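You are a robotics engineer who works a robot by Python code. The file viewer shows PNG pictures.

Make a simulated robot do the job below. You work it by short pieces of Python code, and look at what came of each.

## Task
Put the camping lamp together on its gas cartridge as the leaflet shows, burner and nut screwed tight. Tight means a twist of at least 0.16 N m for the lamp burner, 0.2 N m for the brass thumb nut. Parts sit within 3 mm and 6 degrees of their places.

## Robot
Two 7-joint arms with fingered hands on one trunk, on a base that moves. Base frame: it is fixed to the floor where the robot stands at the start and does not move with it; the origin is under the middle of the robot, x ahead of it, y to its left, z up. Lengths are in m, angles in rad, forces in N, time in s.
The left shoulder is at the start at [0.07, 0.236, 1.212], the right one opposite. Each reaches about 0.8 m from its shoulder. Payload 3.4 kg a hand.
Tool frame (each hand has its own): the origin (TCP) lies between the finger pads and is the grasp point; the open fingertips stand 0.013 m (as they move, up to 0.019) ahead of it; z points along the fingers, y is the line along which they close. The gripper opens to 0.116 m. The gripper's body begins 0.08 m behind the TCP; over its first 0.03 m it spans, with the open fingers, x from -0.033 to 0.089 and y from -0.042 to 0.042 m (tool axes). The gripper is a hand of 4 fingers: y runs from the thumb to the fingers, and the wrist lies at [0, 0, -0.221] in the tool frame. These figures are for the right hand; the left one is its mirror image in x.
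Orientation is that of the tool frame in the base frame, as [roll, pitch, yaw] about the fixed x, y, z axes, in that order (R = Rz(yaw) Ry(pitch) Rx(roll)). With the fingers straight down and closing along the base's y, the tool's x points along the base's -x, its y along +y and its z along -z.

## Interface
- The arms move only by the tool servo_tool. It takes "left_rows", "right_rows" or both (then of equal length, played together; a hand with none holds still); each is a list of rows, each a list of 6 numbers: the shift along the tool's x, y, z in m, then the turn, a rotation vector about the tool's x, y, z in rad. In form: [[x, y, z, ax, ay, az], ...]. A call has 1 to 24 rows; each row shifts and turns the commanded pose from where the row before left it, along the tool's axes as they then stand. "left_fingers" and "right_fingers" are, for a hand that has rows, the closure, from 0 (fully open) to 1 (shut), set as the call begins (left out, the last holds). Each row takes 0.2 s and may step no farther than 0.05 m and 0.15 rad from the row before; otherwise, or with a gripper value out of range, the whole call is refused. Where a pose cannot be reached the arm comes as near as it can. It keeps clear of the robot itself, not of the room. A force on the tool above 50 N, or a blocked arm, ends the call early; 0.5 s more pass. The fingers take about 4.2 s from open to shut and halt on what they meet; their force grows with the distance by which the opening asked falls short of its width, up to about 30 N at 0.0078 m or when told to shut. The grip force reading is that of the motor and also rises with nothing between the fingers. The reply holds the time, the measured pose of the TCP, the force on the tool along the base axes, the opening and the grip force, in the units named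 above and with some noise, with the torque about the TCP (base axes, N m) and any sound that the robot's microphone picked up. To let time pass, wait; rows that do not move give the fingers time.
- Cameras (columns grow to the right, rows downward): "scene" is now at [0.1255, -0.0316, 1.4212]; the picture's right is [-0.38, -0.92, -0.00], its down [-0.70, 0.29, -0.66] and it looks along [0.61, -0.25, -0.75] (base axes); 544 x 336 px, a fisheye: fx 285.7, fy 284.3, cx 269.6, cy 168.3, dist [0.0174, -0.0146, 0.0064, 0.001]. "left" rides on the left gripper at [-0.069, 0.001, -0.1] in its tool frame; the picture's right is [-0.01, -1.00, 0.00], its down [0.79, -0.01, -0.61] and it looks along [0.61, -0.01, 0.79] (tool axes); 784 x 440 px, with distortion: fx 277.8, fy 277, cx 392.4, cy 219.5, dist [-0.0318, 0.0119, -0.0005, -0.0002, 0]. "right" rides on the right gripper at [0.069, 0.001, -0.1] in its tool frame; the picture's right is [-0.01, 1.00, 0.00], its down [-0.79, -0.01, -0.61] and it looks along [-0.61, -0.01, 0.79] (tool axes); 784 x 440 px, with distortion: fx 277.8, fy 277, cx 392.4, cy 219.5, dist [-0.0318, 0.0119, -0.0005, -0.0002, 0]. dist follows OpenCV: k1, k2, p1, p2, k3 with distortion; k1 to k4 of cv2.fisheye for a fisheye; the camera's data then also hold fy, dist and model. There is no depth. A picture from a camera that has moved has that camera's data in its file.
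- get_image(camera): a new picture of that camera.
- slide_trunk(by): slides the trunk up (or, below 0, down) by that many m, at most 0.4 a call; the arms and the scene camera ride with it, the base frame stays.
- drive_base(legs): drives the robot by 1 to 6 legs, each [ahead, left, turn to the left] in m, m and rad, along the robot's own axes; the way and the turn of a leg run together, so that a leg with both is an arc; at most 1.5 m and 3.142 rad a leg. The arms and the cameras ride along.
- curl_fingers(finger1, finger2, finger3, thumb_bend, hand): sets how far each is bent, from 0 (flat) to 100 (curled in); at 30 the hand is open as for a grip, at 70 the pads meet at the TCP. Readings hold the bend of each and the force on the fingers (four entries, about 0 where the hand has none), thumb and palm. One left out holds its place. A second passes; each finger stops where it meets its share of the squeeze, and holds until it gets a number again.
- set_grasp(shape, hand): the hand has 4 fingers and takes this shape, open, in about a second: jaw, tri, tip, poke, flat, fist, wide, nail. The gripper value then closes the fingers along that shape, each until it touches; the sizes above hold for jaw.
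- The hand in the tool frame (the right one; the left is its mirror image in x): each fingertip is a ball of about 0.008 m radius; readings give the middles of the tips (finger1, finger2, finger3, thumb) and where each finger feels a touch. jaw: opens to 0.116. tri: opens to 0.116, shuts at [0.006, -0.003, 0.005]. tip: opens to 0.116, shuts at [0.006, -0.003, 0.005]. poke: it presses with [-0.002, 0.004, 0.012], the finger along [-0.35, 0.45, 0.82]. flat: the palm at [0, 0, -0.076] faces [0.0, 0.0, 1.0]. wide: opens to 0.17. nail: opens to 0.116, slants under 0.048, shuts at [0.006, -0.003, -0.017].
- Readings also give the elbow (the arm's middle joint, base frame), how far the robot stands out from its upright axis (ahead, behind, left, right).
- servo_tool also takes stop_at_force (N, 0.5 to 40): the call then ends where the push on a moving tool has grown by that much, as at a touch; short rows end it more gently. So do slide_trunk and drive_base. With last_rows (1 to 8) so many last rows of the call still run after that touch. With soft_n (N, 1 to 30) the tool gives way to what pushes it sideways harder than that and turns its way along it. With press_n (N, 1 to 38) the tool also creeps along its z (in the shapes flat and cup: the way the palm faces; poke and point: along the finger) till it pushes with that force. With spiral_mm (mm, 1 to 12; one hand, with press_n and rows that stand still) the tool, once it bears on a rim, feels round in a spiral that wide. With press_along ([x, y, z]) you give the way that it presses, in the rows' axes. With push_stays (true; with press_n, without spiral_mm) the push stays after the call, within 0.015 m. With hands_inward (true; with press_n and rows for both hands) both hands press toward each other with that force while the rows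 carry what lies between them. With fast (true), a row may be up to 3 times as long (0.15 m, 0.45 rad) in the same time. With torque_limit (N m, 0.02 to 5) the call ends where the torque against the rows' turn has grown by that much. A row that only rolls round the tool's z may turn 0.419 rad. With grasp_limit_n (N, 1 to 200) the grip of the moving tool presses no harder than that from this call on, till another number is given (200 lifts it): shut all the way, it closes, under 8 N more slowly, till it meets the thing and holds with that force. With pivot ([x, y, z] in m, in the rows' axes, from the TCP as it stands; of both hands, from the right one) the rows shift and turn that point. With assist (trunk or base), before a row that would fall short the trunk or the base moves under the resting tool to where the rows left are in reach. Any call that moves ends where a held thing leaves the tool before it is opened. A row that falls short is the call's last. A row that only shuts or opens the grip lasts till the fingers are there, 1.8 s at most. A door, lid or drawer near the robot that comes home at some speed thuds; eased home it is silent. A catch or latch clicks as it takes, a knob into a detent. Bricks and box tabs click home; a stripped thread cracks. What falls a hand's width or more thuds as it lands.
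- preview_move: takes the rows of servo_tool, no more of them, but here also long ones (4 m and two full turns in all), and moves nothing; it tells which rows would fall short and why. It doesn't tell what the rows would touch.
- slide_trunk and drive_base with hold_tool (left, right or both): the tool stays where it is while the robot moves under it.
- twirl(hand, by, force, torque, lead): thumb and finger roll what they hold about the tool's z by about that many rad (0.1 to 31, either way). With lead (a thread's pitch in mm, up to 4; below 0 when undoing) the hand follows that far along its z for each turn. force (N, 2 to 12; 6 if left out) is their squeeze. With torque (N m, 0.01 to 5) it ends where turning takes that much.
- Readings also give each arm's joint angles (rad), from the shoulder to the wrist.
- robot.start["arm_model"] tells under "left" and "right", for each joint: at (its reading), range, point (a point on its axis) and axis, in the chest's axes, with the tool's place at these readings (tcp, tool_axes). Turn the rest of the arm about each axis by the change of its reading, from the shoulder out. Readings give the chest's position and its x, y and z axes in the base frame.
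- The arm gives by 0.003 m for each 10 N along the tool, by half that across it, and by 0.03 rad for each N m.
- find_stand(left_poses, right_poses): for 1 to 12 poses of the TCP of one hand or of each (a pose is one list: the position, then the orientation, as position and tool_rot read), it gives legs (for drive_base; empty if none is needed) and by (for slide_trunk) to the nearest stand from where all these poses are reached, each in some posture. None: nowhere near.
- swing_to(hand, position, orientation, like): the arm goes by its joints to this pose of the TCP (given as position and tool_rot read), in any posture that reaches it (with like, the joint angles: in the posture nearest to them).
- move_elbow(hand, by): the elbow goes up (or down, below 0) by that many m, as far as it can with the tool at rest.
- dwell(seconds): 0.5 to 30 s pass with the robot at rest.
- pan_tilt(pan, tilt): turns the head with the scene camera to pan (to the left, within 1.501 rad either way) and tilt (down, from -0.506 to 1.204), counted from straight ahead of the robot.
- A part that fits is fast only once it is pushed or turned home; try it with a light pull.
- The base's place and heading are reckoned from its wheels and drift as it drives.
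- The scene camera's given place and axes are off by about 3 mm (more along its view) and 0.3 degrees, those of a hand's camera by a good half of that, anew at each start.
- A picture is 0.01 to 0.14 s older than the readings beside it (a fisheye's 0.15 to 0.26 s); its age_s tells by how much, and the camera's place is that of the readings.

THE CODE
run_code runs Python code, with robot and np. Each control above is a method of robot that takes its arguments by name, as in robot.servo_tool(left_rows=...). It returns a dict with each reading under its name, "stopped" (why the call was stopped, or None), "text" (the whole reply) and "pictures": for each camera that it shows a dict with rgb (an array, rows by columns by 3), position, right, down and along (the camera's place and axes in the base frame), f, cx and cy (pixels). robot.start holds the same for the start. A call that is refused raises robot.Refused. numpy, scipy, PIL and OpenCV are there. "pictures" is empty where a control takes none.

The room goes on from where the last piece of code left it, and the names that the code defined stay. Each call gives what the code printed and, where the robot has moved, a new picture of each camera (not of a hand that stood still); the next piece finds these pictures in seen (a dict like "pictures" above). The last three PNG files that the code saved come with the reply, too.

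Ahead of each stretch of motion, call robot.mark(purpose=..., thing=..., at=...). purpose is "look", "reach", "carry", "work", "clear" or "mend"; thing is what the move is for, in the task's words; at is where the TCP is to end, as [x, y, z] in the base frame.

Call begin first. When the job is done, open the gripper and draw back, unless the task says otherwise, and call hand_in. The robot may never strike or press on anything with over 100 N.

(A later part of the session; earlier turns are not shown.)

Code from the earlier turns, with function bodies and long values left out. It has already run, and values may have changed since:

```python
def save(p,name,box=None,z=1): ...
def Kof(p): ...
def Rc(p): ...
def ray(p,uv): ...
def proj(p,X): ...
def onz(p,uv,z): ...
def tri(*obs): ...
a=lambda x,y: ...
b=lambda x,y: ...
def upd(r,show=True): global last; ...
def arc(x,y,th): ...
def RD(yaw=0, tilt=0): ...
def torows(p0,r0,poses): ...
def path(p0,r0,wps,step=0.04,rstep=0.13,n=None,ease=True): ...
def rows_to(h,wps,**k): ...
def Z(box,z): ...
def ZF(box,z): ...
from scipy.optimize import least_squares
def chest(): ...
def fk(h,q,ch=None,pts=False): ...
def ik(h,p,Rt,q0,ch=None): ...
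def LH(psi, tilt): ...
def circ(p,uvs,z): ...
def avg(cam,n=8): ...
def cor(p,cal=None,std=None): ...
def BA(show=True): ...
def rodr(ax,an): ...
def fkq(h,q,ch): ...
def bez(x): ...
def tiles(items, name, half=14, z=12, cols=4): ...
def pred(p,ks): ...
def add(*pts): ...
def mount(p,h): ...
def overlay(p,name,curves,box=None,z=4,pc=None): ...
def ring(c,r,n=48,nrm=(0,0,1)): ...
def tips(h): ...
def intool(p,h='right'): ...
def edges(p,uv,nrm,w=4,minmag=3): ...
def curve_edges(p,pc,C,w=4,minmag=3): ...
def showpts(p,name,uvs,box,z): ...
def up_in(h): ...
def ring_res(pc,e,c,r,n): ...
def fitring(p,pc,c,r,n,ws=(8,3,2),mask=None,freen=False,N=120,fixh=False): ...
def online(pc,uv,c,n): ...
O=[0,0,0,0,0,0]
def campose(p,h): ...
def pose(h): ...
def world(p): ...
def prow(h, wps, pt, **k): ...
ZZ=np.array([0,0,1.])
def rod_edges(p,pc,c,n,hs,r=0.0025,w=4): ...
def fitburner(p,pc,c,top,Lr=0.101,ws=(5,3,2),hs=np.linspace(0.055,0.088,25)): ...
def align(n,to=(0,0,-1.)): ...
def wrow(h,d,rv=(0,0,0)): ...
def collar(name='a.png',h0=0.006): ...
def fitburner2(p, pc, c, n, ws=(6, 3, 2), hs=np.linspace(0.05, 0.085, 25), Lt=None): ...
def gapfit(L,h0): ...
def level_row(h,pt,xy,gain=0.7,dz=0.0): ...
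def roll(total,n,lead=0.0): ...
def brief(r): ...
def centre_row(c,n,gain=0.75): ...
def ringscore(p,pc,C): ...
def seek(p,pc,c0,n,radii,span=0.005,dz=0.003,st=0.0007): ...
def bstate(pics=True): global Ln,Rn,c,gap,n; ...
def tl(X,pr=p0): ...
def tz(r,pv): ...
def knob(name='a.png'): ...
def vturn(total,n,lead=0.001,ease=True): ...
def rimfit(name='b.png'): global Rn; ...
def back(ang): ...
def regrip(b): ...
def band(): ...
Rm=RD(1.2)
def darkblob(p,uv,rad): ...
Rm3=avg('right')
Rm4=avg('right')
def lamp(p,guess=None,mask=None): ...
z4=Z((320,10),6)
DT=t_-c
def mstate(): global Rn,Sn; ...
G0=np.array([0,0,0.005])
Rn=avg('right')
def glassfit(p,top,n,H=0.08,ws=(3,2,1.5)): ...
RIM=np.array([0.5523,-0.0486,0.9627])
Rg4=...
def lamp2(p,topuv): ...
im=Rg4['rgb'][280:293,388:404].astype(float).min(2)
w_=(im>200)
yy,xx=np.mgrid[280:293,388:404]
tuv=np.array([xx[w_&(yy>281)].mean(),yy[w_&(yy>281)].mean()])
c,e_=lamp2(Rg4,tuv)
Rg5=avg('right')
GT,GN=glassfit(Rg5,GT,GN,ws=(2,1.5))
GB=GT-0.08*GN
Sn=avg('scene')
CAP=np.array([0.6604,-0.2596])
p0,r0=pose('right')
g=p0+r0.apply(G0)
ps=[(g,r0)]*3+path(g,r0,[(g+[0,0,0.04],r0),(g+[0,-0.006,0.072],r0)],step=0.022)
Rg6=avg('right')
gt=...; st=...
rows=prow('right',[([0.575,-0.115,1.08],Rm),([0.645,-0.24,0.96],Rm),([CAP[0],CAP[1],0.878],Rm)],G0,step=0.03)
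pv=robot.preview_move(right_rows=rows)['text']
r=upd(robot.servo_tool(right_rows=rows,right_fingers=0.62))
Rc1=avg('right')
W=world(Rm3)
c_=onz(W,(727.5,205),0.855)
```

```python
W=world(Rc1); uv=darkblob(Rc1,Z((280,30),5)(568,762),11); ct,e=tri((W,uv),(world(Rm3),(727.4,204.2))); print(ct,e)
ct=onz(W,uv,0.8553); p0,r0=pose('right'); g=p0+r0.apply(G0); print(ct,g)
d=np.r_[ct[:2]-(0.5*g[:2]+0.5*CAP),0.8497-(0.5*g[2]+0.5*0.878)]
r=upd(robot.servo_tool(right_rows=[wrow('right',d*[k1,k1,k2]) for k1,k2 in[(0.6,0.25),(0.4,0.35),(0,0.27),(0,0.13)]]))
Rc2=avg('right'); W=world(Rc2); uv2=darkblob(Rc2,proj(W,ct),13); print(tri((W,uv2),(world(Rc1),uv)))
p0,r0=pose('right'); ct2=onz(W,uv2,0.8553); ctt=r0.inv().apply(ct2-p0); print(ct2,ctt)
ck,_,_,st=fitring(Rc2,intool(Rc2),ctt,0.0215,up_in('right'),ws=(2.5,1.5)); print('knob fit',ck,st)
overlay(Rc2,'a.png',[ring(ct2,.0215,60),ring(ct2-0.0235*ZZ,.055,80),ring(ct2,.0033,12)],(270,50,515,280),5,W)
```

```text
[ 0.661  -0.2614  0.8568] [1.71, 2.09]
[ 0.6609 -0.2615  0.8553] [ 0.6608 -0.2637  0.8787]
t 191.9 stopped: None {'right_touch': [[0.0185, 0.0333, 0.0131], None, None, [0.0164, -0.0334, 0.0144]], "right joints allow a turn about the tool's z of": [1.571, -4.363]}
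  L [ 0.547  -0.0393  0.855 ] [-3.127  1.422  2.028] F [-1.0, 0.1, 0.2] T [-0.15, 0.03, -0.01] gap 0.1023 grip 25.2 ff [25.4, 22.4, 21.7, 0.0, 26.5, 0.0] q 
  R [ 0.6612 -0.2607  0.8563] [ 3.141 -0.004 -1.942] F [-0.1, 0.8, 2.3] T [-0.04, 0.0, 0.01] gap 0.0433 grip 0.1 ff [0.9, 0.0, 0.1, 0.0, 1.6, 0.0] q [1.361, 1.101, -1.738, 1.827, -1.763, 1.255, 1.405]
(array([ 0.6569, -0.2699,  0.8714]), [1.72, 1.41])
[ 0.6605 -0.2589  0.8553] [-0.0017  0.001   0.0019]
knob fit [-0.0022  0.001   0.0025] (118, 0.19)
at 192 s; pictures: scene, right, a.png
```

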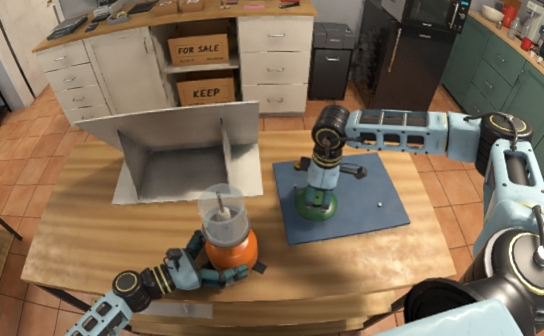

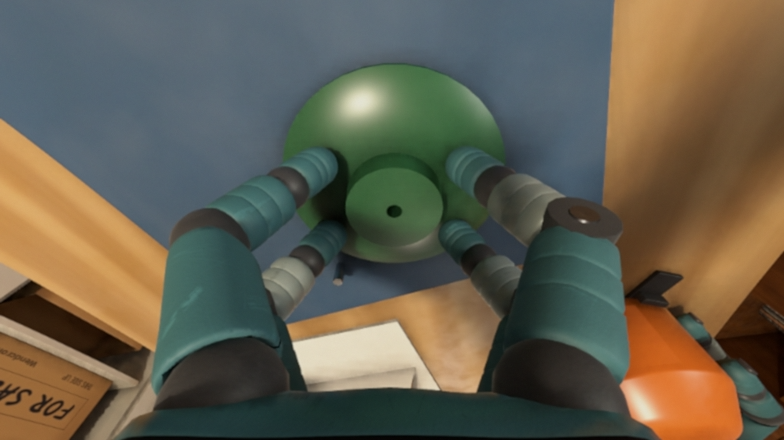

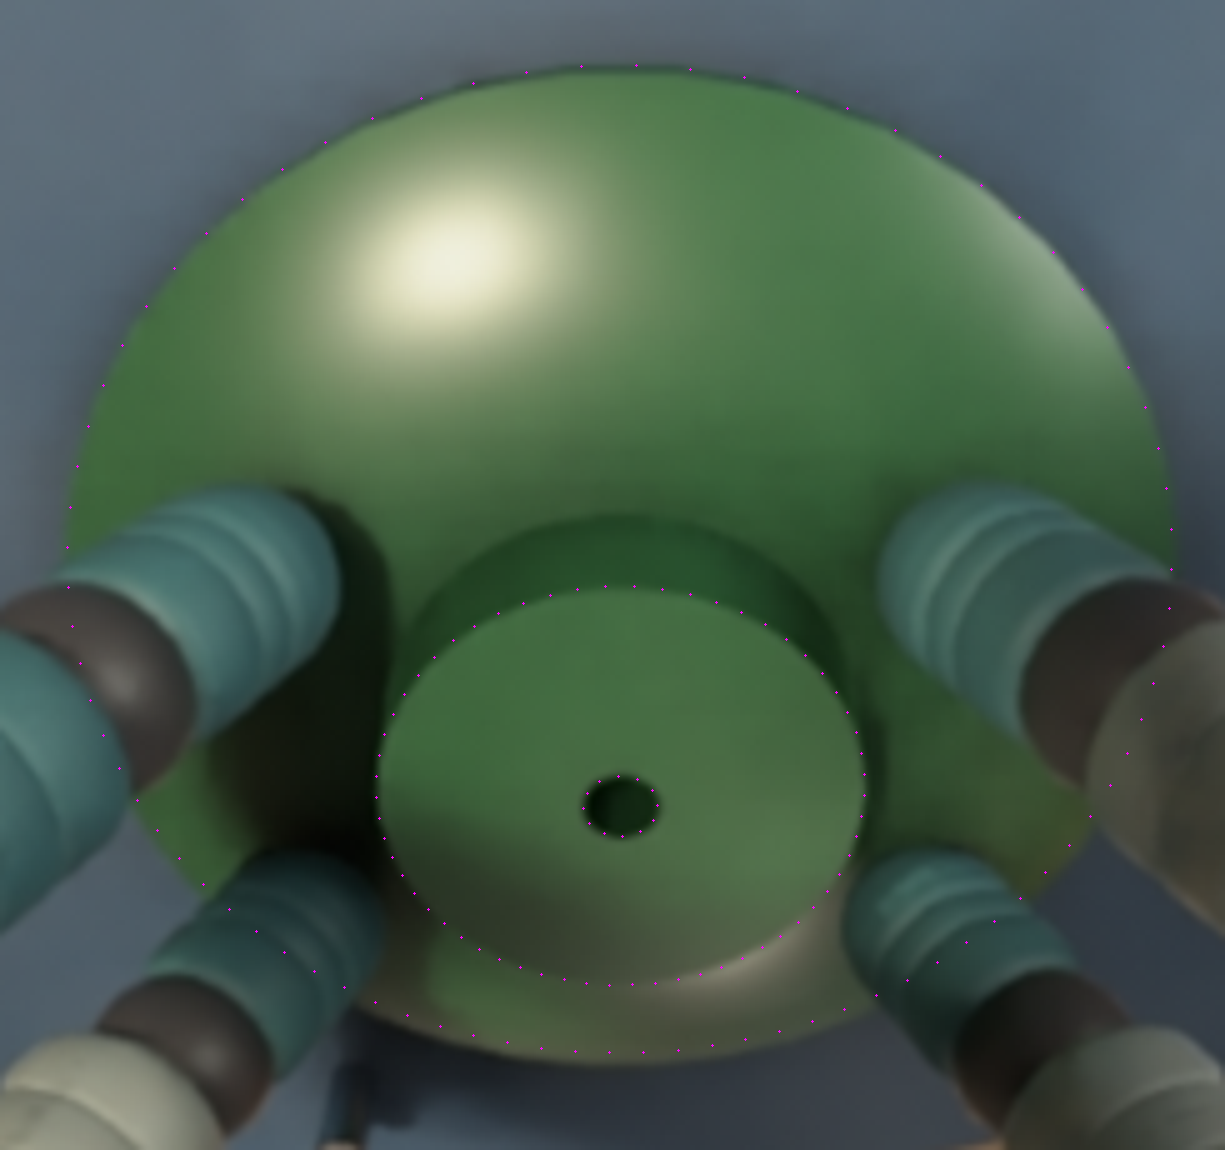

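```python
r=upd(robot.servo_tool(right_rows=[[-0.0007,0.0005,-0.0002,0,0,0]]+[O]*6,right_fingers=1.0,grasp_limit_n=6)); print(r['right_fingertips'])
def capfit(p,top,n,RK=0.0212,RE=0.0548,H=0.0235,ws=(3,2,1.5),free=False):
    pc=intool(p); top=np.array(top,float); n=np.array(n,float)
    for w in ws:
        e1,ok=curve_edges(p,pc,ring(top,RK,120,n),w,1.5); e1=e1[ok]
        e2,ok=curve_edges(p,pc,ring(top-H*n,RE,200,n),w,1.5); e2=e2[ok]
        hole=darkblob(p,proj(pc,top),13)
        u=np.cross(n,[.3,.9,.1]);u/=np.linalg.norm(u);v=np.cross(n,u)
        def un(x): nn=n+(x[3]*u+x[4]*v)*(not free); return top+x[:3],nn/np.linalg.norm(nn),RE+x[3]*free*.05,H+x[4]*free*.05
        def f(x):
            cc,nn,re,h=un(x); return np.r_[ring_res(pc,e1,cc,RK,nn),ring_res(pc,e2,cc-h*nn,re,nn),3*(proj(pc,cc)-hole)]
        oo=least_squares(f,np.zeros(5),loss='cauchy',f_scale=w/6,x_scale=[.001,.001,.001,.02,.02]); top,n,RE,H=un(oo.x)
    return top,n,RE,H
Rc3=avg('right'); hole=darkblob(Rc3,(393,209),15); t0=onz(intool(Rc3),hole,0.001)
CT,CN,RE,HC=capfit(Rc3,t0,up_in('right'),free=True); print(CT,CN,RE,HC)
overlay(Rc3,'a.png',[ring(CT,.0212,60,CN),ring(CT-HC*CN,RE,80,CN),ring(CT,.0033,12,CN)],(270,50,515,280),5,intool(Rc3))
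```

```text
t 194.5 stopped: None {'left_mean force': [0.13, 0.84, -0.32], 'right_mean force': [0.64, -0.2, 3.13], 'right_touch': [[0.015, 0.0163, 0.0069], [-0.0147, 0.014, 0.0039], [-0.0152, -0.0151, 0.0061], [0.0146, -0.0145, 0.0063]], "right joints allow a turn about the tool's z of": [1.571, -4.363]}
  L [ 0.547  -0.0393  0.855 ] [-3.127  1.422  2.03 ] F [0.7, 1.3, 0.0] T [-0.14, -0.03, -0.02] gap 0.1023 grip 24.8 ff [25.5, 22.3, 21.7, 0.1, 26.7, 0.0] q 
  R [ 0.661  -0.259   0.8554] [-3.14  -0.002 -1.942] F [1.0, -0.9, 3.6] T [0.0, 0.0, 0.05] gap 0.023 grip 5.7 ff [7.2, 5.1, 6.2, 0.0, 6.1, 0.0] q [1.361, 1.098, -1.74, 1.827, -1.765, 1.253, 1.408]
[[0.0187, 0.0176, 0.0036], [-0.0192, 0.0187, 0.0038], [-0.0186, -0.0177, 0.0045], [0.0189, -0.0178, 0.0037]]
[-0.0002  0.0002  0.0009] [-0.001   0.0003 -1.    ] 0.05442823324187071 0.02106080617671434
at 195 s; pictures: scene, right, a.png
```

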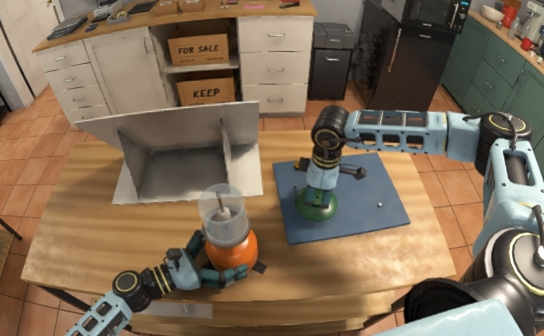

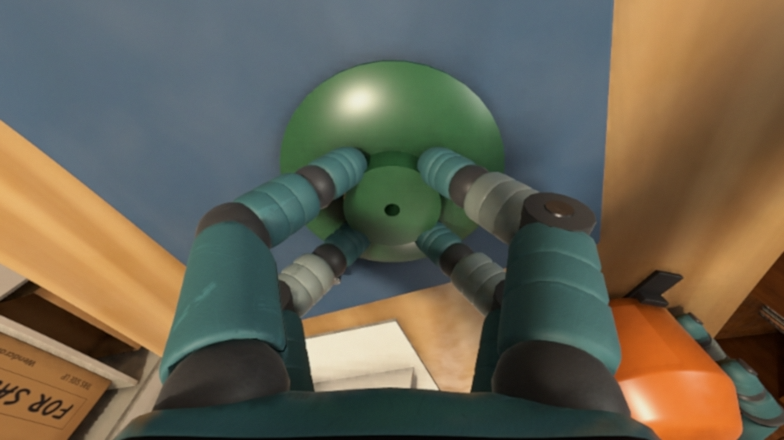

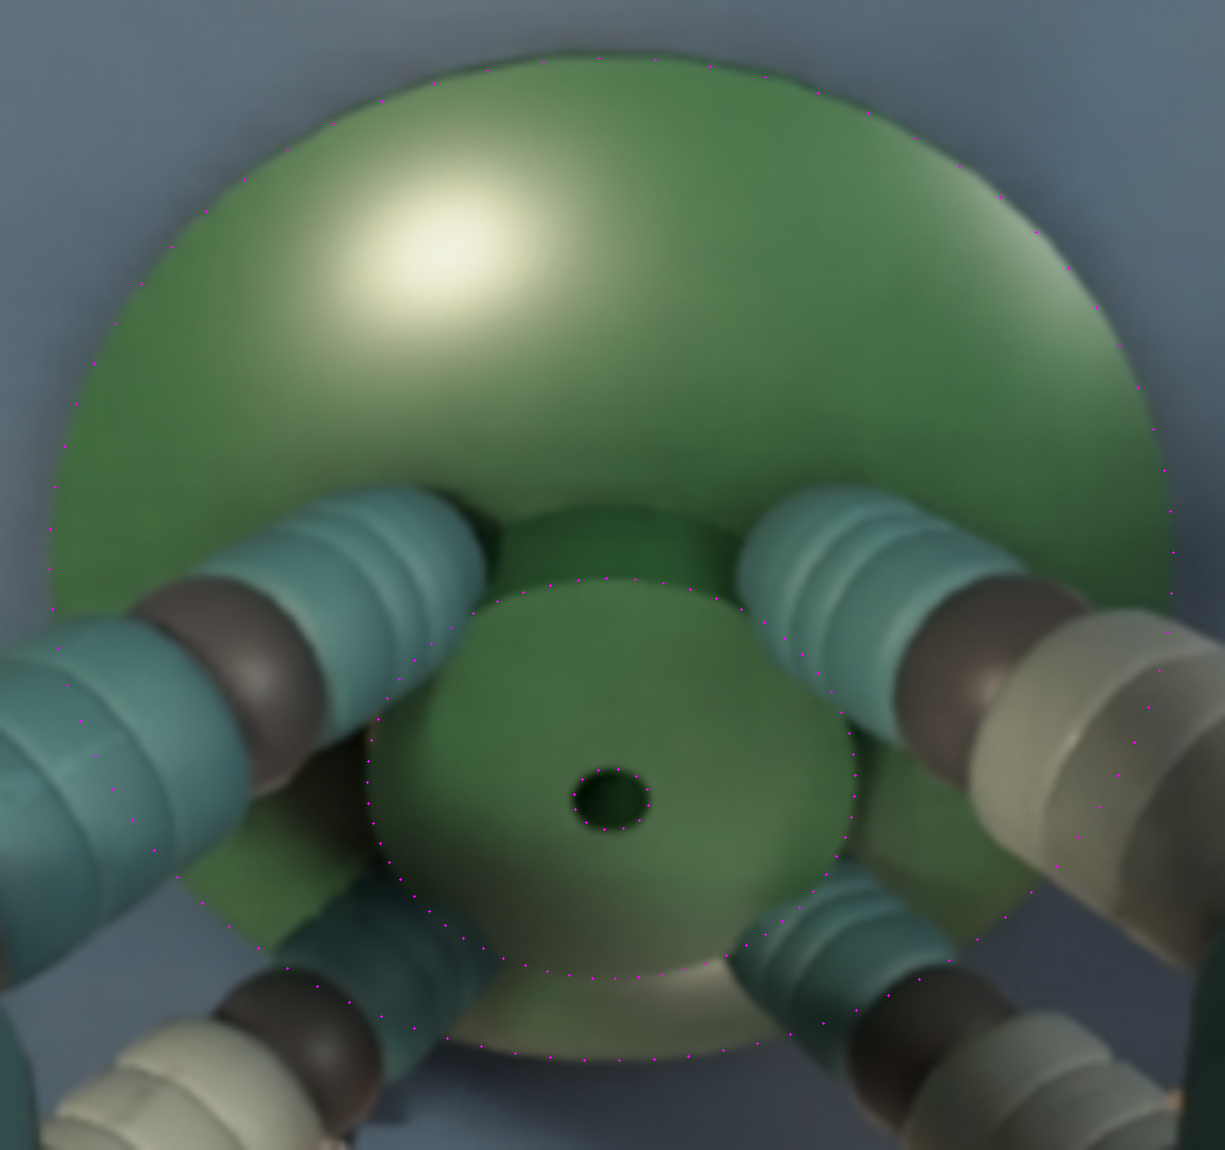

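```python
robot.mark(purpose='carry',thing='cap',at=[float(RIM[0]),float(RIM[1]),1.055])
r=upd(robot.servo_tool(right_rows=[wrow('right',[0,0,z]) for z in(0.004,0.01,0.012,0.008)])); assert r['stopped'] is None
Rc4=avg('right'); CT2,CN2,_,_=capfit(Rc4,CT,CN,RE=RE,H=HC); print(CT2,CN2)
assert np.linalg.norm(CT2-CT)<0.002 and min(r['right_finger forces'][:3])>3
CT,CN=CT2,CN2; CB=CT-0.0245*CN; TOP=RIM+DT; Rk=Rm*align(CN)
rows=prow('right',[([0.648,-0.238,0.97],Rk),([0.6,-0.145,1.072],Rk),([TOP[0]+0.006,TOP[1]-0.012,1.078],Rk)],CB,step=0.03)
p0,r0=pose('right'); ps=path(p0+r0.apply(CB),r0,[([0.648,-0.238,0.97],Rk),([0.6,-0.145,1.072],Rk),([TOP[0]+0.005,TOP[1]-0.01,1.078],Rk)],step=0.03)+[(TOP+[0.0015,-0.003,0.011],Rk),(TOP+[0,0,0.008],Rk),(TOP+[0,0,0.005],Rk)]
rows=torows(p0,r0,[(p-r_.apply(CB),r_) for p,r_ in ps])
pv=robot.preview_move(right_rows=rows)['text'];print(len(rows),pv); assert 'every row' in pv
r=upd(robot.servo_tool(right_rows=rows))
Rc5=avg('right'); Sn=avg('scene'); CT,CN,_,_=capfit(Rc5,CT,CN,RE=RE,H=HC); CB=CT-0.0245*CN; p0,r0=pose('right'); print(CT,CN,p0+r0.apply(CB)-TOP,r0.apply(CN))
im=np.vstack([p['rgb'][0:110,150:520] for p in(Rm4,Rg6,Rc5)]); save(im,'a.png',None,4)
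save(Sn,'b.png',(170,120,280,260),8)
```

```text
t 196.0 stopped: None {'right_touch': [[0.0144, 0.0146, 0.0048], [-0.0147, 0.0139, 0.004], [-0.0154, -0.0142, 0.0051], [0.0152, -0.013, 0.0044]], "right joints allow a turn about the tool's z of": [1.571, -4.363]}
  L [ 0.547  -0.0393  0.855 ] [-3.127  1.422  2.03 ] F [-0.7, 0.3, -0.4] T [-0.16, 0.01, -0.01] gap 0.1023 grip 25.1 ff [25.4, 22.3, 21.8, 0.0, 26.7, 0.0] q 
  R [ 0.6597 -0.2598  0.8868] [ 3.142 -0.002 -1.943] F [0.0, -0.4, -0.2] T [0.0, 0.0, 0.01] gap 0.0222 grip 6.1 ff [5.5, 5.3, 5.3, 0.0, 5.6, 0.1] q [1.41, 1.134, -1.7, 1.876, -1.724, 1.33, 1.405]
[-0.0001  0.0004  0.001 ] [-0.0014  0.0025 -1.    ]
16 every row is in reach
right fingertips at the last pose, as now bent (base frame): [[0.528, -0.057, 1.09], [0.542, -0.022, 1.09], [0.575, -0.035, 1.09], [0.561, -0.07, 1.09]]
t 199.5 stopped: None {'right_touch': [[0.0134, 0.0153, 0.0051], [-0.0155, 0.0141, 0.0043], [-0.0144, -0.0139, 0.0035], [0.015, -0.0122, 0.004]], "right joints allow a turn about the tool's z of": [1.571, -5.061]}
  L [ 0.547  -0.0392  0.855 ] [-3.127  1.422  2.03 ] F [0.0, -1.3, -0.5] T [-0.13, 0.01, 0.0] gap 0.1023 grip 25.3 ff [25.3, 22.1, 21.8, 0.0, 26.8, 0.0] q 
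  R [ 0.5511 -0.0456  1.0951] [ 3.142 -0.003 -1.943] F [1.1, 0.1, -1.4] T [0.01, -0.02, -0.01] gap 0.0213 grip 5.6 ff [5.2, 5.6, 5.5, 0.1, 6.0, 0.1] q [1.775, 0.508, -1.459, 1.895, -1.333, 1.714, 2.054]
[-0.0003  0.0003  0.0013] [ 0.0007 -0.0089 -1.    ] [-0.0016  0.0028  0.0064] [ 0.0101 -0.0027  0.9999]
at 200 s; pictures: scene, right, a.png, b.png
```

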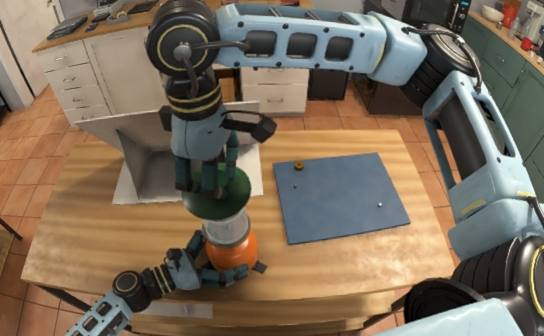

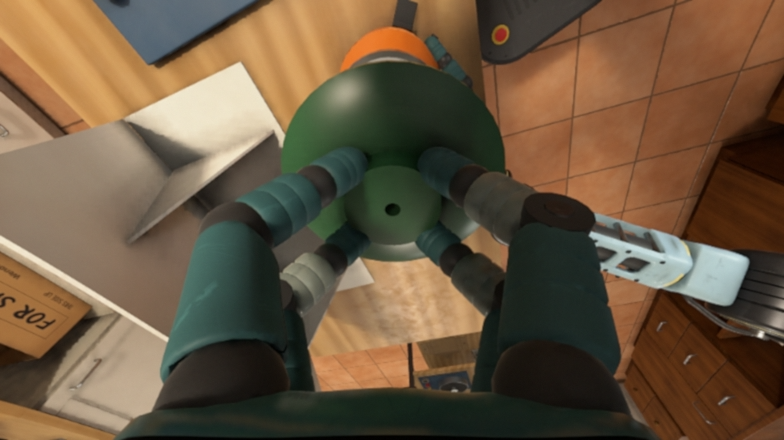

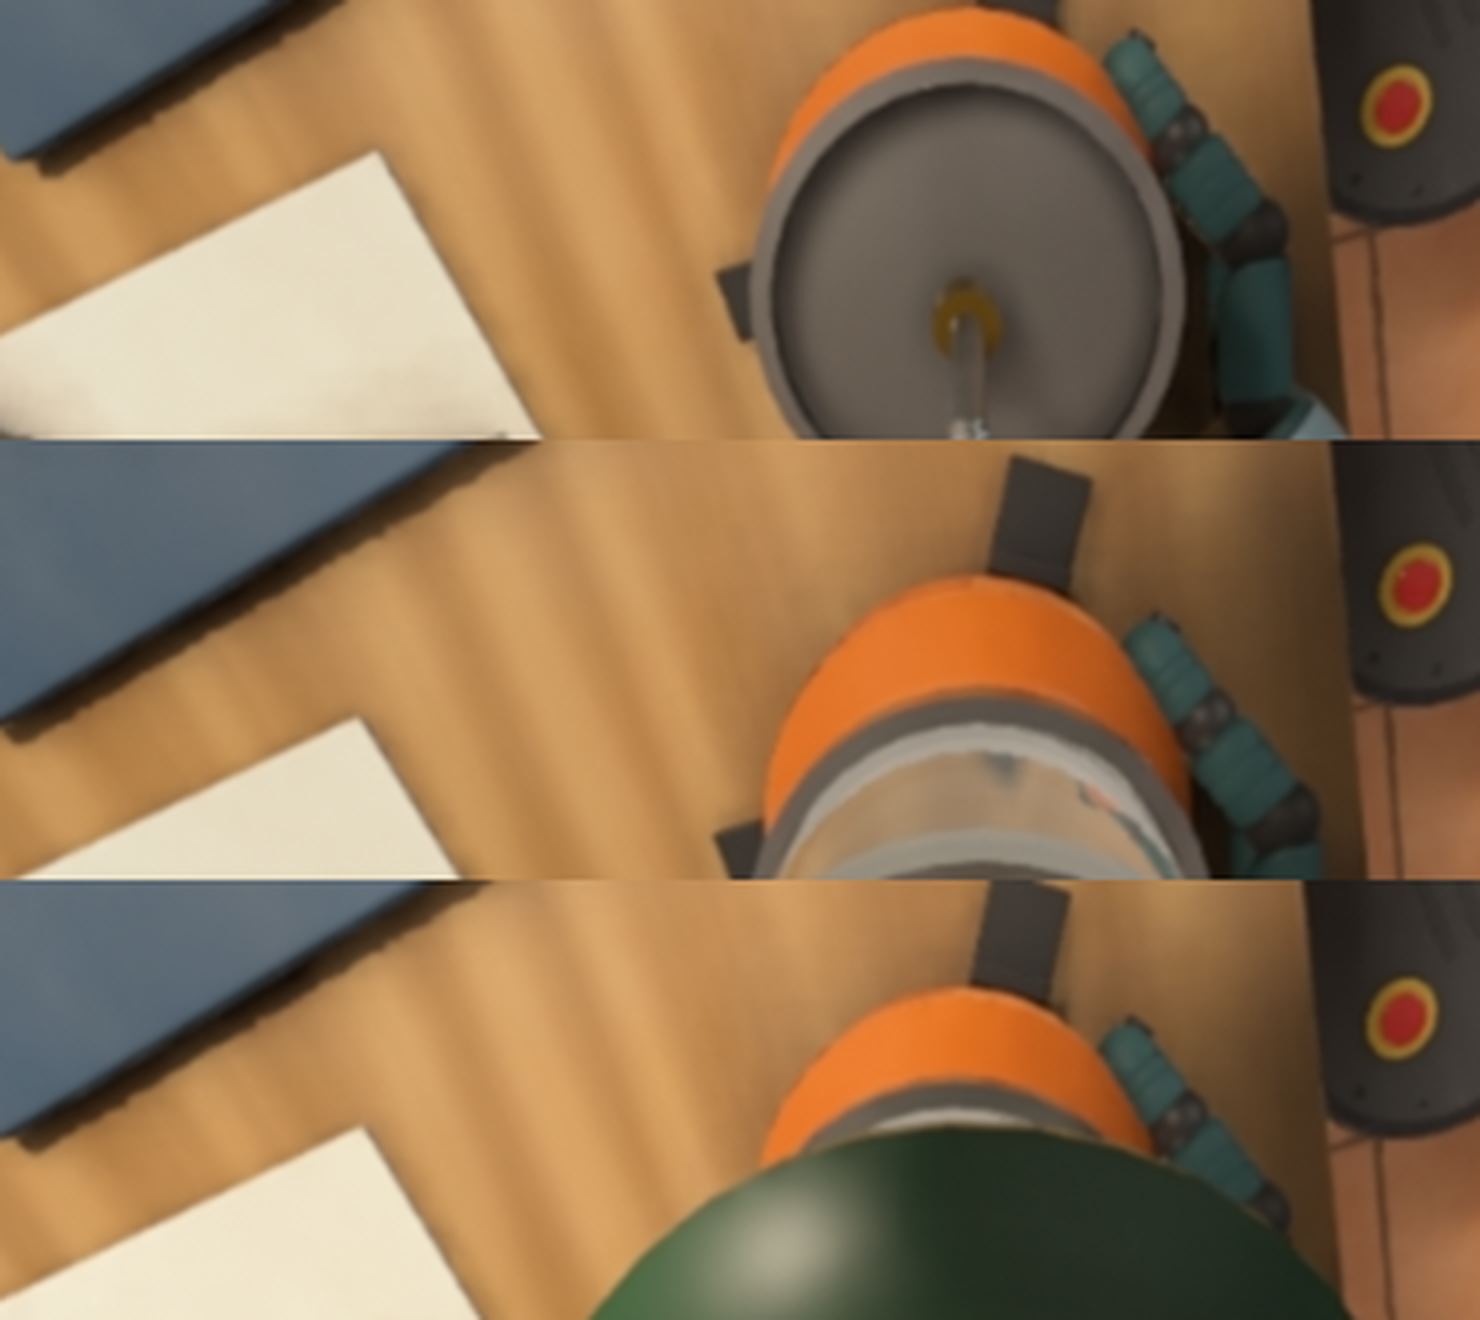

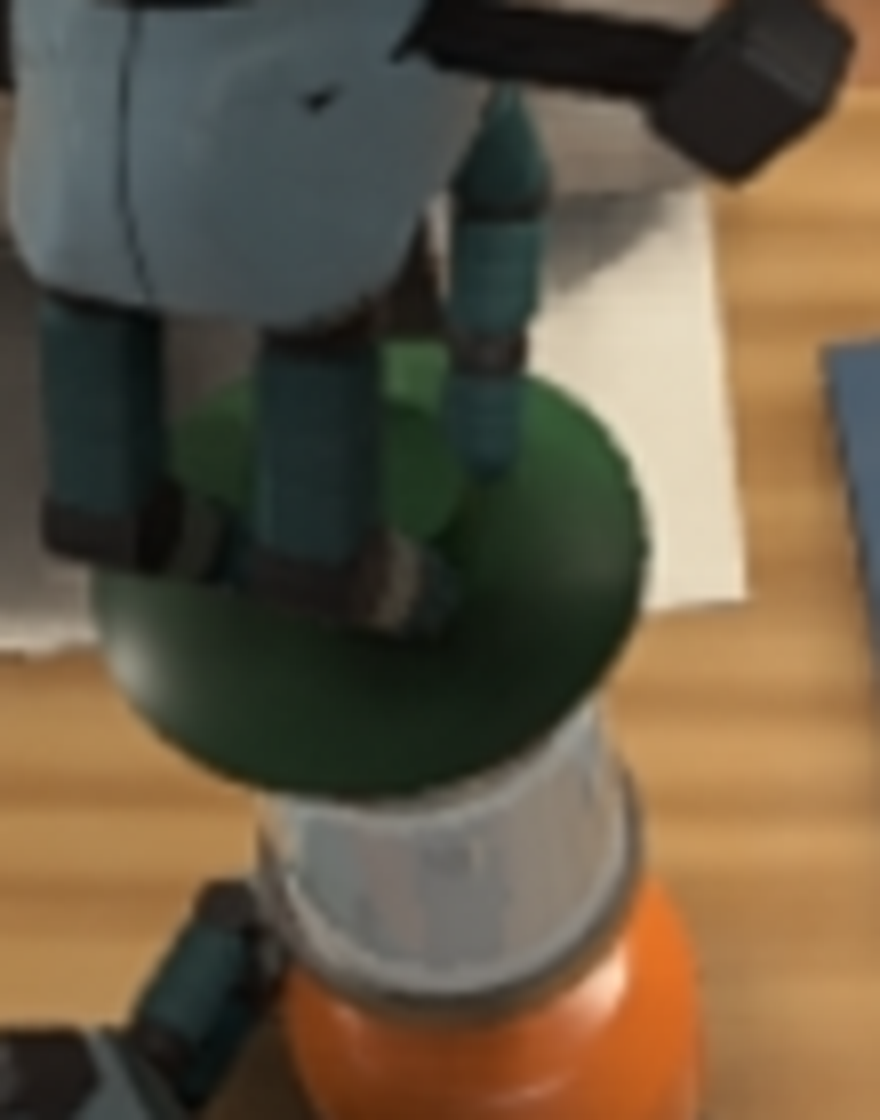

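```python
def arcfit(p,c,R,half,ws=(3,2,1.5)):
    W=world(p); c=np.array(c,float); az=np.arctan2(*(W['position']-c)[1::-1])
    for w in ws:
        t=az+np.linspace(-half,half,60); e,ok=curve_edges(p,W,c+R*np.c_[np.cos(t),np.sin(t),0*t],w); e=e[ok]
        oo=least_squares(lambda x:ring_res(W,e,np.r_[x,c[2]],R,ZZ),c[:2],loss='cauchy',f_scale=.4,x_scale=.001); c[:2]=oo.x
    return c[:2]
def cues(p): return np.array([arcfit(p,RIM,0.045,0.6),arcfit(p,[RIM[0],RIM[1],0.85],0.0545,0.9)])
t6=onz(world(Rg6),Z((290,20),4)(425,722),TOP[2]); t4=onz(world(Rm4),z4(432,642),TOP[2])
o6=t6[:2]-cues(Rg6); o4=t4[:2]-cues(Rm4); print(t6,o6.ravel(),t4,o4.ravel())
OFF=(o6+o4)/2
def capstate():
    global CT,CN,CB,Rn
    Rn=avg('right'); CT,CN,_,_=capfit(Rn,CT,CN,RE=RE,H=HC); CB=CT-0.018*CN; p0,r0=pose('right'); g=p0+r0.apply(CB)
    est=cues(Rn)+OFF-g[:2]; print('cap',CT,CN,'tip minus cap',est.ravel(),'by pose',TOP-g,'top z',(p0+r0.apply(CT))[2]); return est.mean(0)
d=capstate()
```

```text
[ 0.5534 -0.0491  1.0637] [0.0009 0.0009 0.0005 0.0007] [ 0.5524 -0.0487  1.0637] [0.0001 0.0002 0.0006 0.0005]
cap [-0.0003  0.0003  0.0012] [ 0.0006 -0.0081 -1.    ] tip minus cap [ 0.0018 -0.0027  0.0019 -0.0023] by pose [ 0.0016 -0.0028 -0.0129] top z 1.094629323942035
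at 200 s; pictures: none, as the robot has not moved
```

```python
r=upd(robot.servo_tool(right_rows=[wrow('right',np.r_[d*0.38,-0.0012])]*2))
d=capstate()
if np.linalg.norm(d)<0.0016:
    r=upd(robot.servo_tool(right_rows=[wrow('right',np.r_[d*0.7,-0.0008])]+[wrow('right',[0,0,-0.002])]*11,stop_at_force=2.5))
    d=capstate()
save(Rn,'a.png',(270,0,515,280),4)
```

```text
t 200.3 stopped: None {'right_touch': [[0.0136, 0.0149, 0.0052], [-0.0151, 0.0139, 0.004], [-0.0134, -0.0141, 0.0039], [0.015, -0.0129, 0.0052]], "right joints allow a turn about the tool's z of": [1.047, -5.061]}
  L [ 0.547  -0.0392  0.855 ] [-3.127  1.422  2.03 ] F [-0.9, -1.1, -0.3] T [-0.12, 0.01, 0.0] gap 0.1023 grip 24.9 ff [25.2, 22.2, 21.8, 0.0, 26.8, 0.0] q 
  R [ 0.5535 -0.0473  1.0915] [ 3.142 -0.002 -1.943] F [-0.3, -0.1, -0.7] T [0.0, 0.01, -0.01] gap 0.0213 grip 5.7 ff [5.3, 5.4, 5.6, 0.1, 6.1, 0.0] q [1.77, 0.52, -1.461, 1.901, -1.34, 1.71, 2.047]
cap [-0.0003  0.0003  0.0013] [ 0.0006 -0.008  -1.    ] tip minus cap [-0.0004  0.     -0.0004  0.0002] by pose [ 0.0005 -0.0003 -0.0105] top z 1.0921665164493655
t 202.6 stopped: stopped in row 9 (right hand): the force on the tool changed by as much as was asked; the commanded pose now lies on the row's line, as far along as the tool got {'right_touch': [[0.0144, 0.015, 0.0055], [-0.0152, 0.0142, 0.0045], [-0.0143, -0.0143, 0.0044], [0.0145, -0.0132, 0.0042]], "right joints allow a turn about the tool's z of": [1.047, -5.061]}
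  L [ 0.5469 -0.0392  0.8549] [3.141 1.421 2.015] F [1.1, -1.0, -1.0] T [-0.1, -0.03, 0.0] gap 0.1023 grip 25.0 ff [25.7, 21.9, 22.0, 0.1, 27.1, 0.0] q 
  R [ 0.5529 -0.0487  1.0809] [ 3.142 -0.002 -1.943] F [0.4, 0.9, -0.7] T [0.03, 0.02, -0.02] gap 0.0212 grip 5.5 ff [5.9, 5.9, 5.6, 0.0, 5.9, 0.0] q [1.777, 0.527, -1.499, 1.911, -1.344, 1.676, 2.042]
cap [-0.0003  0.0003  0.0013] [ 0.0005 -0.0103 -0.9999] tip minus cap [-0.0007  0.0002 -0.0007  0.0006] by pose [ 0.0001 -0.0003  0.0022] top z 1.0795415454260198
at 203 s; pictures: scene, right, a.png
```

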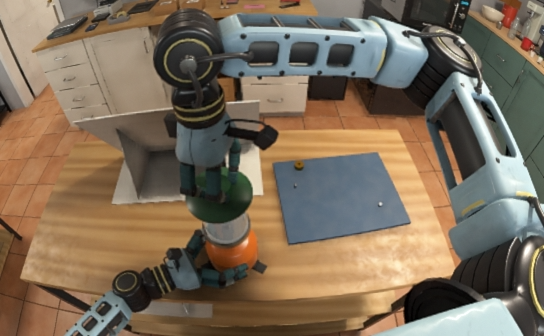

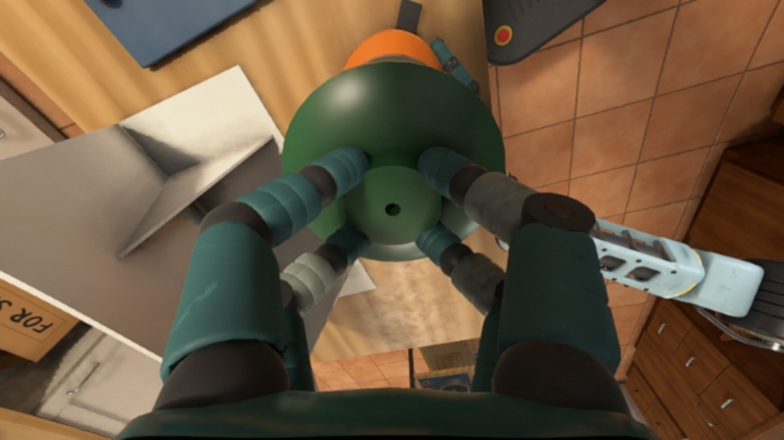

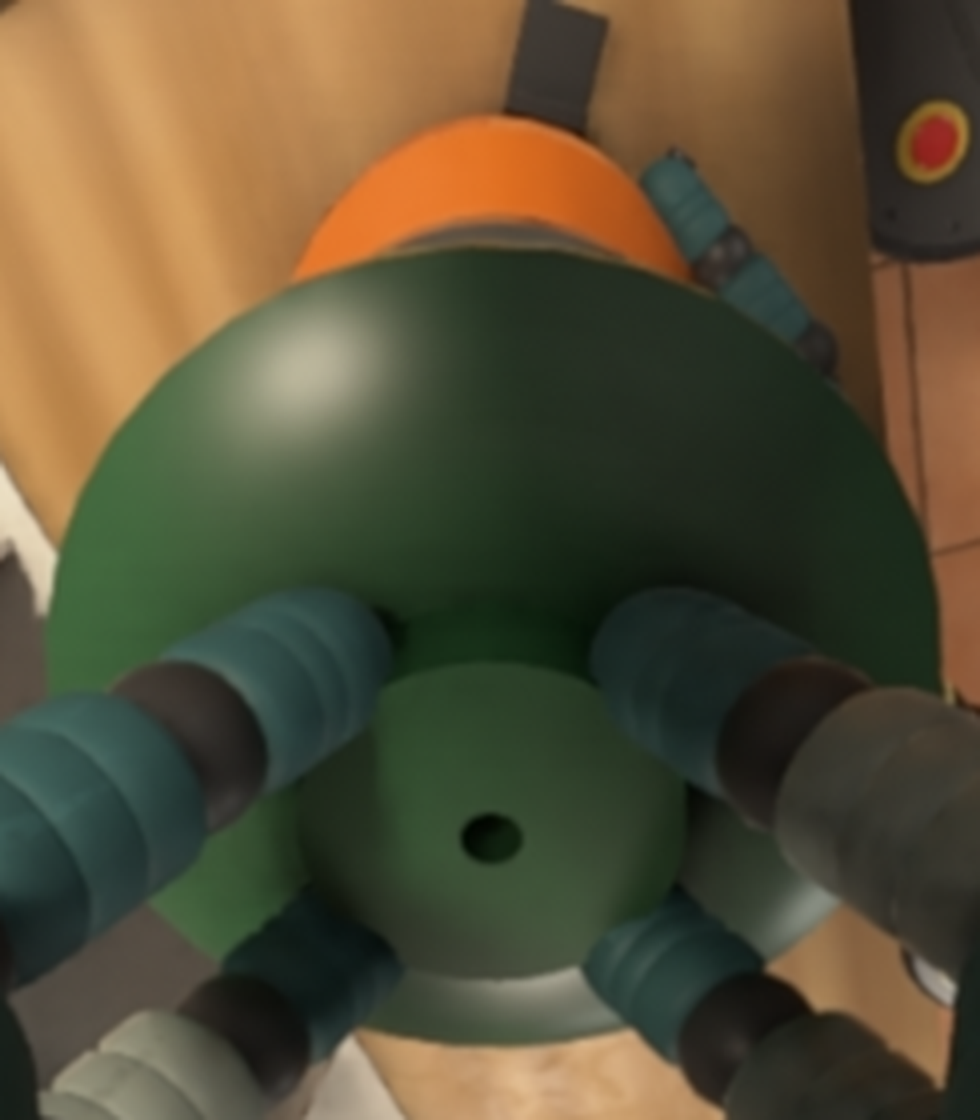

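```python
r=upd(robot.servo_tool(right_rows=[wrow('right',[-0.0007,0.0004,0])]+[wrow('right',[0,0,-0.001])]*5+[wrow('right',[0,0,-0.003])]*6+[wrow('right',[0,0,-0.0012])]*8,stop_at_force=4))
d=capstate(); save(Rn,'a.png',(270,0,515,280),4)
```

```text
t 205.3 stopped: stopped in row 11 (right hand): the force on the tool changed by as much as was asked; the commanded pose now lies on the row's line, as far along as the tool got {'right_touch': [[0.0136, 0.015, 0.0048], [-0.016, 0.0154, 0.0053], [-0.0141, -0.0143, 0.0038], [0.015, -0.0143, 0.0065]], "right joints allow a turn about the tool's z of": [1.571, -5.061]}
  L [ 0.547  -0.0392  0.8549] [3.141 1.421 2.015] F [-0.3, -0.5, -1.0] T [-0.08, -0.02, 0.01] gap 0.1023 grip 25.7 ff [25.7, 22.0, 22.1, 0.0, 27.0, 0.0] q 
  R [ 0.5551 -0.048   1.068 ] [ 3.142 -0.002 -1.943] F [-0.4, 0.8, -1.9] T [-0.01, -0.01, 0.0] gap 0.0213 grip 5.9 ff [5.7, 6.9, 5.9, 0.1, 7.0, 0.1] q [1.756, 0.529, -1.517, 1.923, -1.37, 1.655, 2.047]
cap [-0.0003  0.0005  0.0013] [ 0.0021  0.0005 -1.    ] tip minus cap [-0.0004 -0.0005 -0.0006 -0.0002] by pose [-0.0006 -0.0002  0.013 ] top z 1.0686711629690415
at 205 s; pictures: scene, right, a.png
```

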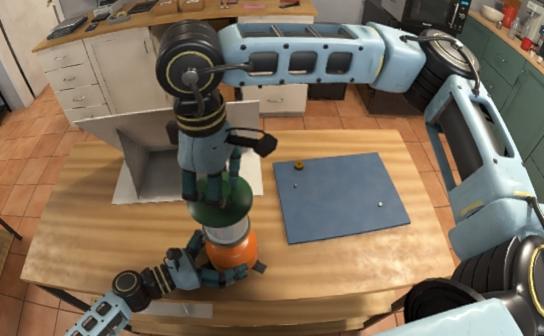

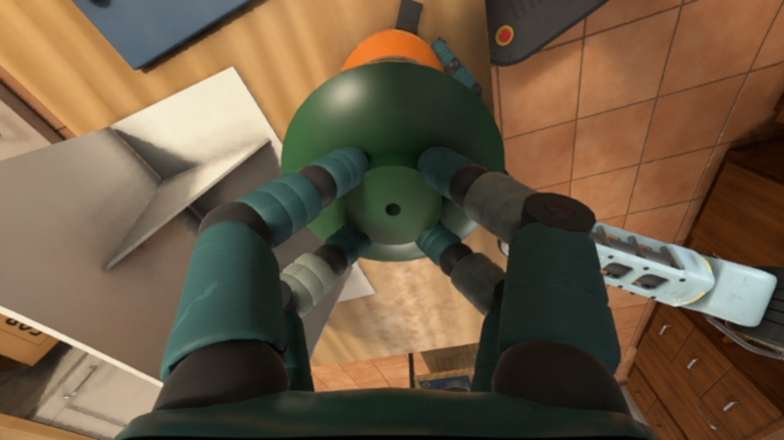

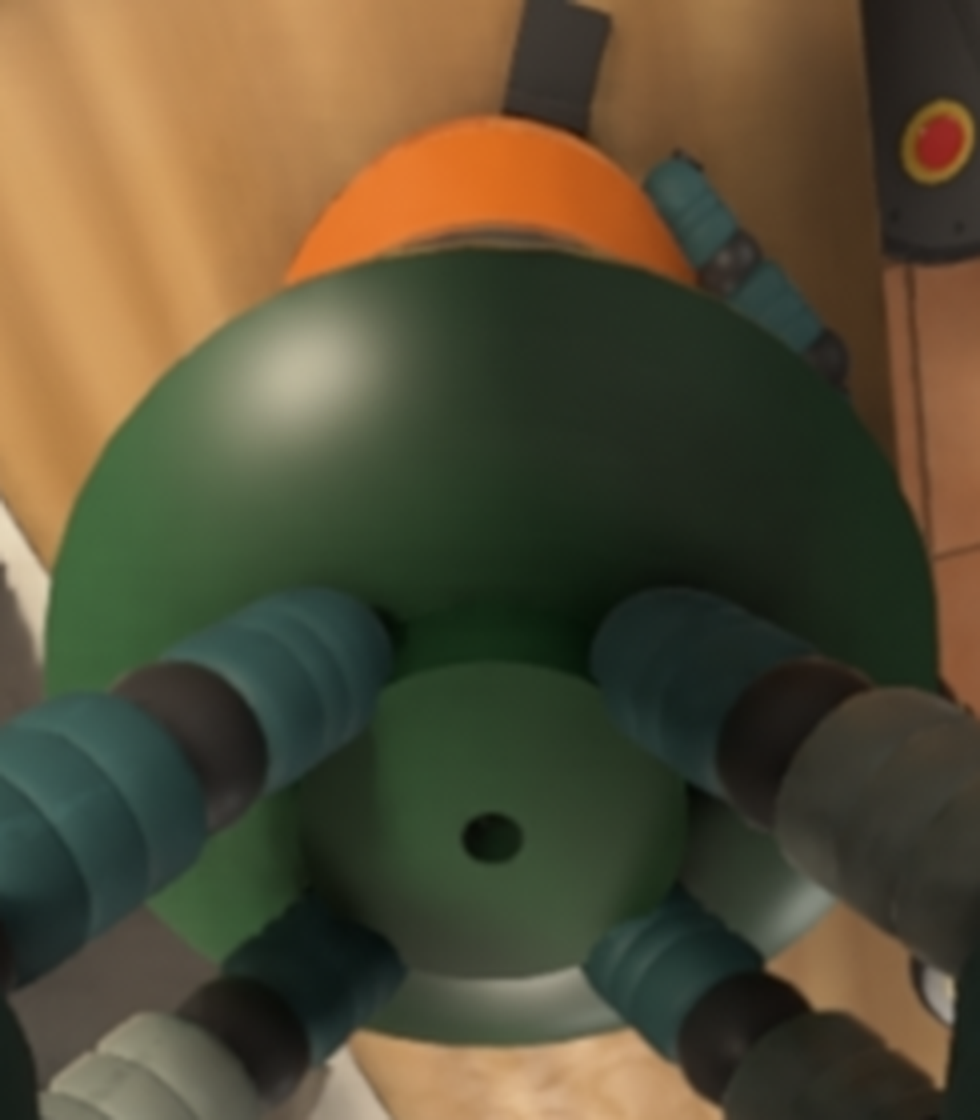

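```python
r=upd(robot.servo_tool(right_rows=[wrow('right',[-0.0005,-0.0001,-0.0005])]+[wrow('right',[0,0,-0.002])]*5+[wrow('right',[0,0,-0.0012])]*10,stop_at_force=5))
d=capstate(); save(Rn,'a.png',(270,0,515,280),4); Sn=avg('scene'); save(Sn,'b.png',(170,140,280,260),8)
```

```text
t 208.8 stopped: stopped in row 15 (right hand): the force on the tool changed by as much as was asked; the commanded pose now lies on the row's line, as far along as the tool got {'right_touch': [[0.0138, 0.0159, 0.0041], [-0.0162, 0.0142, 0.0053], [-0.014, -0.0142, 0.0039], [0.0151, -0.0145, 0.0057]], "right joints allow a turn about the tool's z of": [0.873, -5.061]}
  L [ 0.547  -0.0392  0.8549] [3.141 1.421 2.015] F [-0.6, -0.4, -0.8] T [-0.08, -0.09, -0.01] gap 0.1023 grip 25.1 ff [25.6, 21.8, 22.1, 0.0, 27.1, 0.0] q 
  R [ 0.5525 -0.0481  1.0516] [ 3.142 -0.003 -1.943] F [-0.5, 0.4, -0.6] T [0.02, -0.01, 0.02] gap 0.0213 grip 5.7 ff [4.9, 6.9, 5.5, 0.0, 7.5, 0.1] q [1.73, 0.534, -1.538, 1.941, -1.403, 1.628, 2.056]
cap [-0.0003  0.0004  0.0012] [-0.0017 -0.0014 -1.    ] tip minus cap [-0.0001 -0.0009  0.0005 -0.0003] by pose [0.0013 0.0002 0.031 ] top z 1.0506856033092504
at 209 s; pictures: scene, right, a.png, b.png
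```

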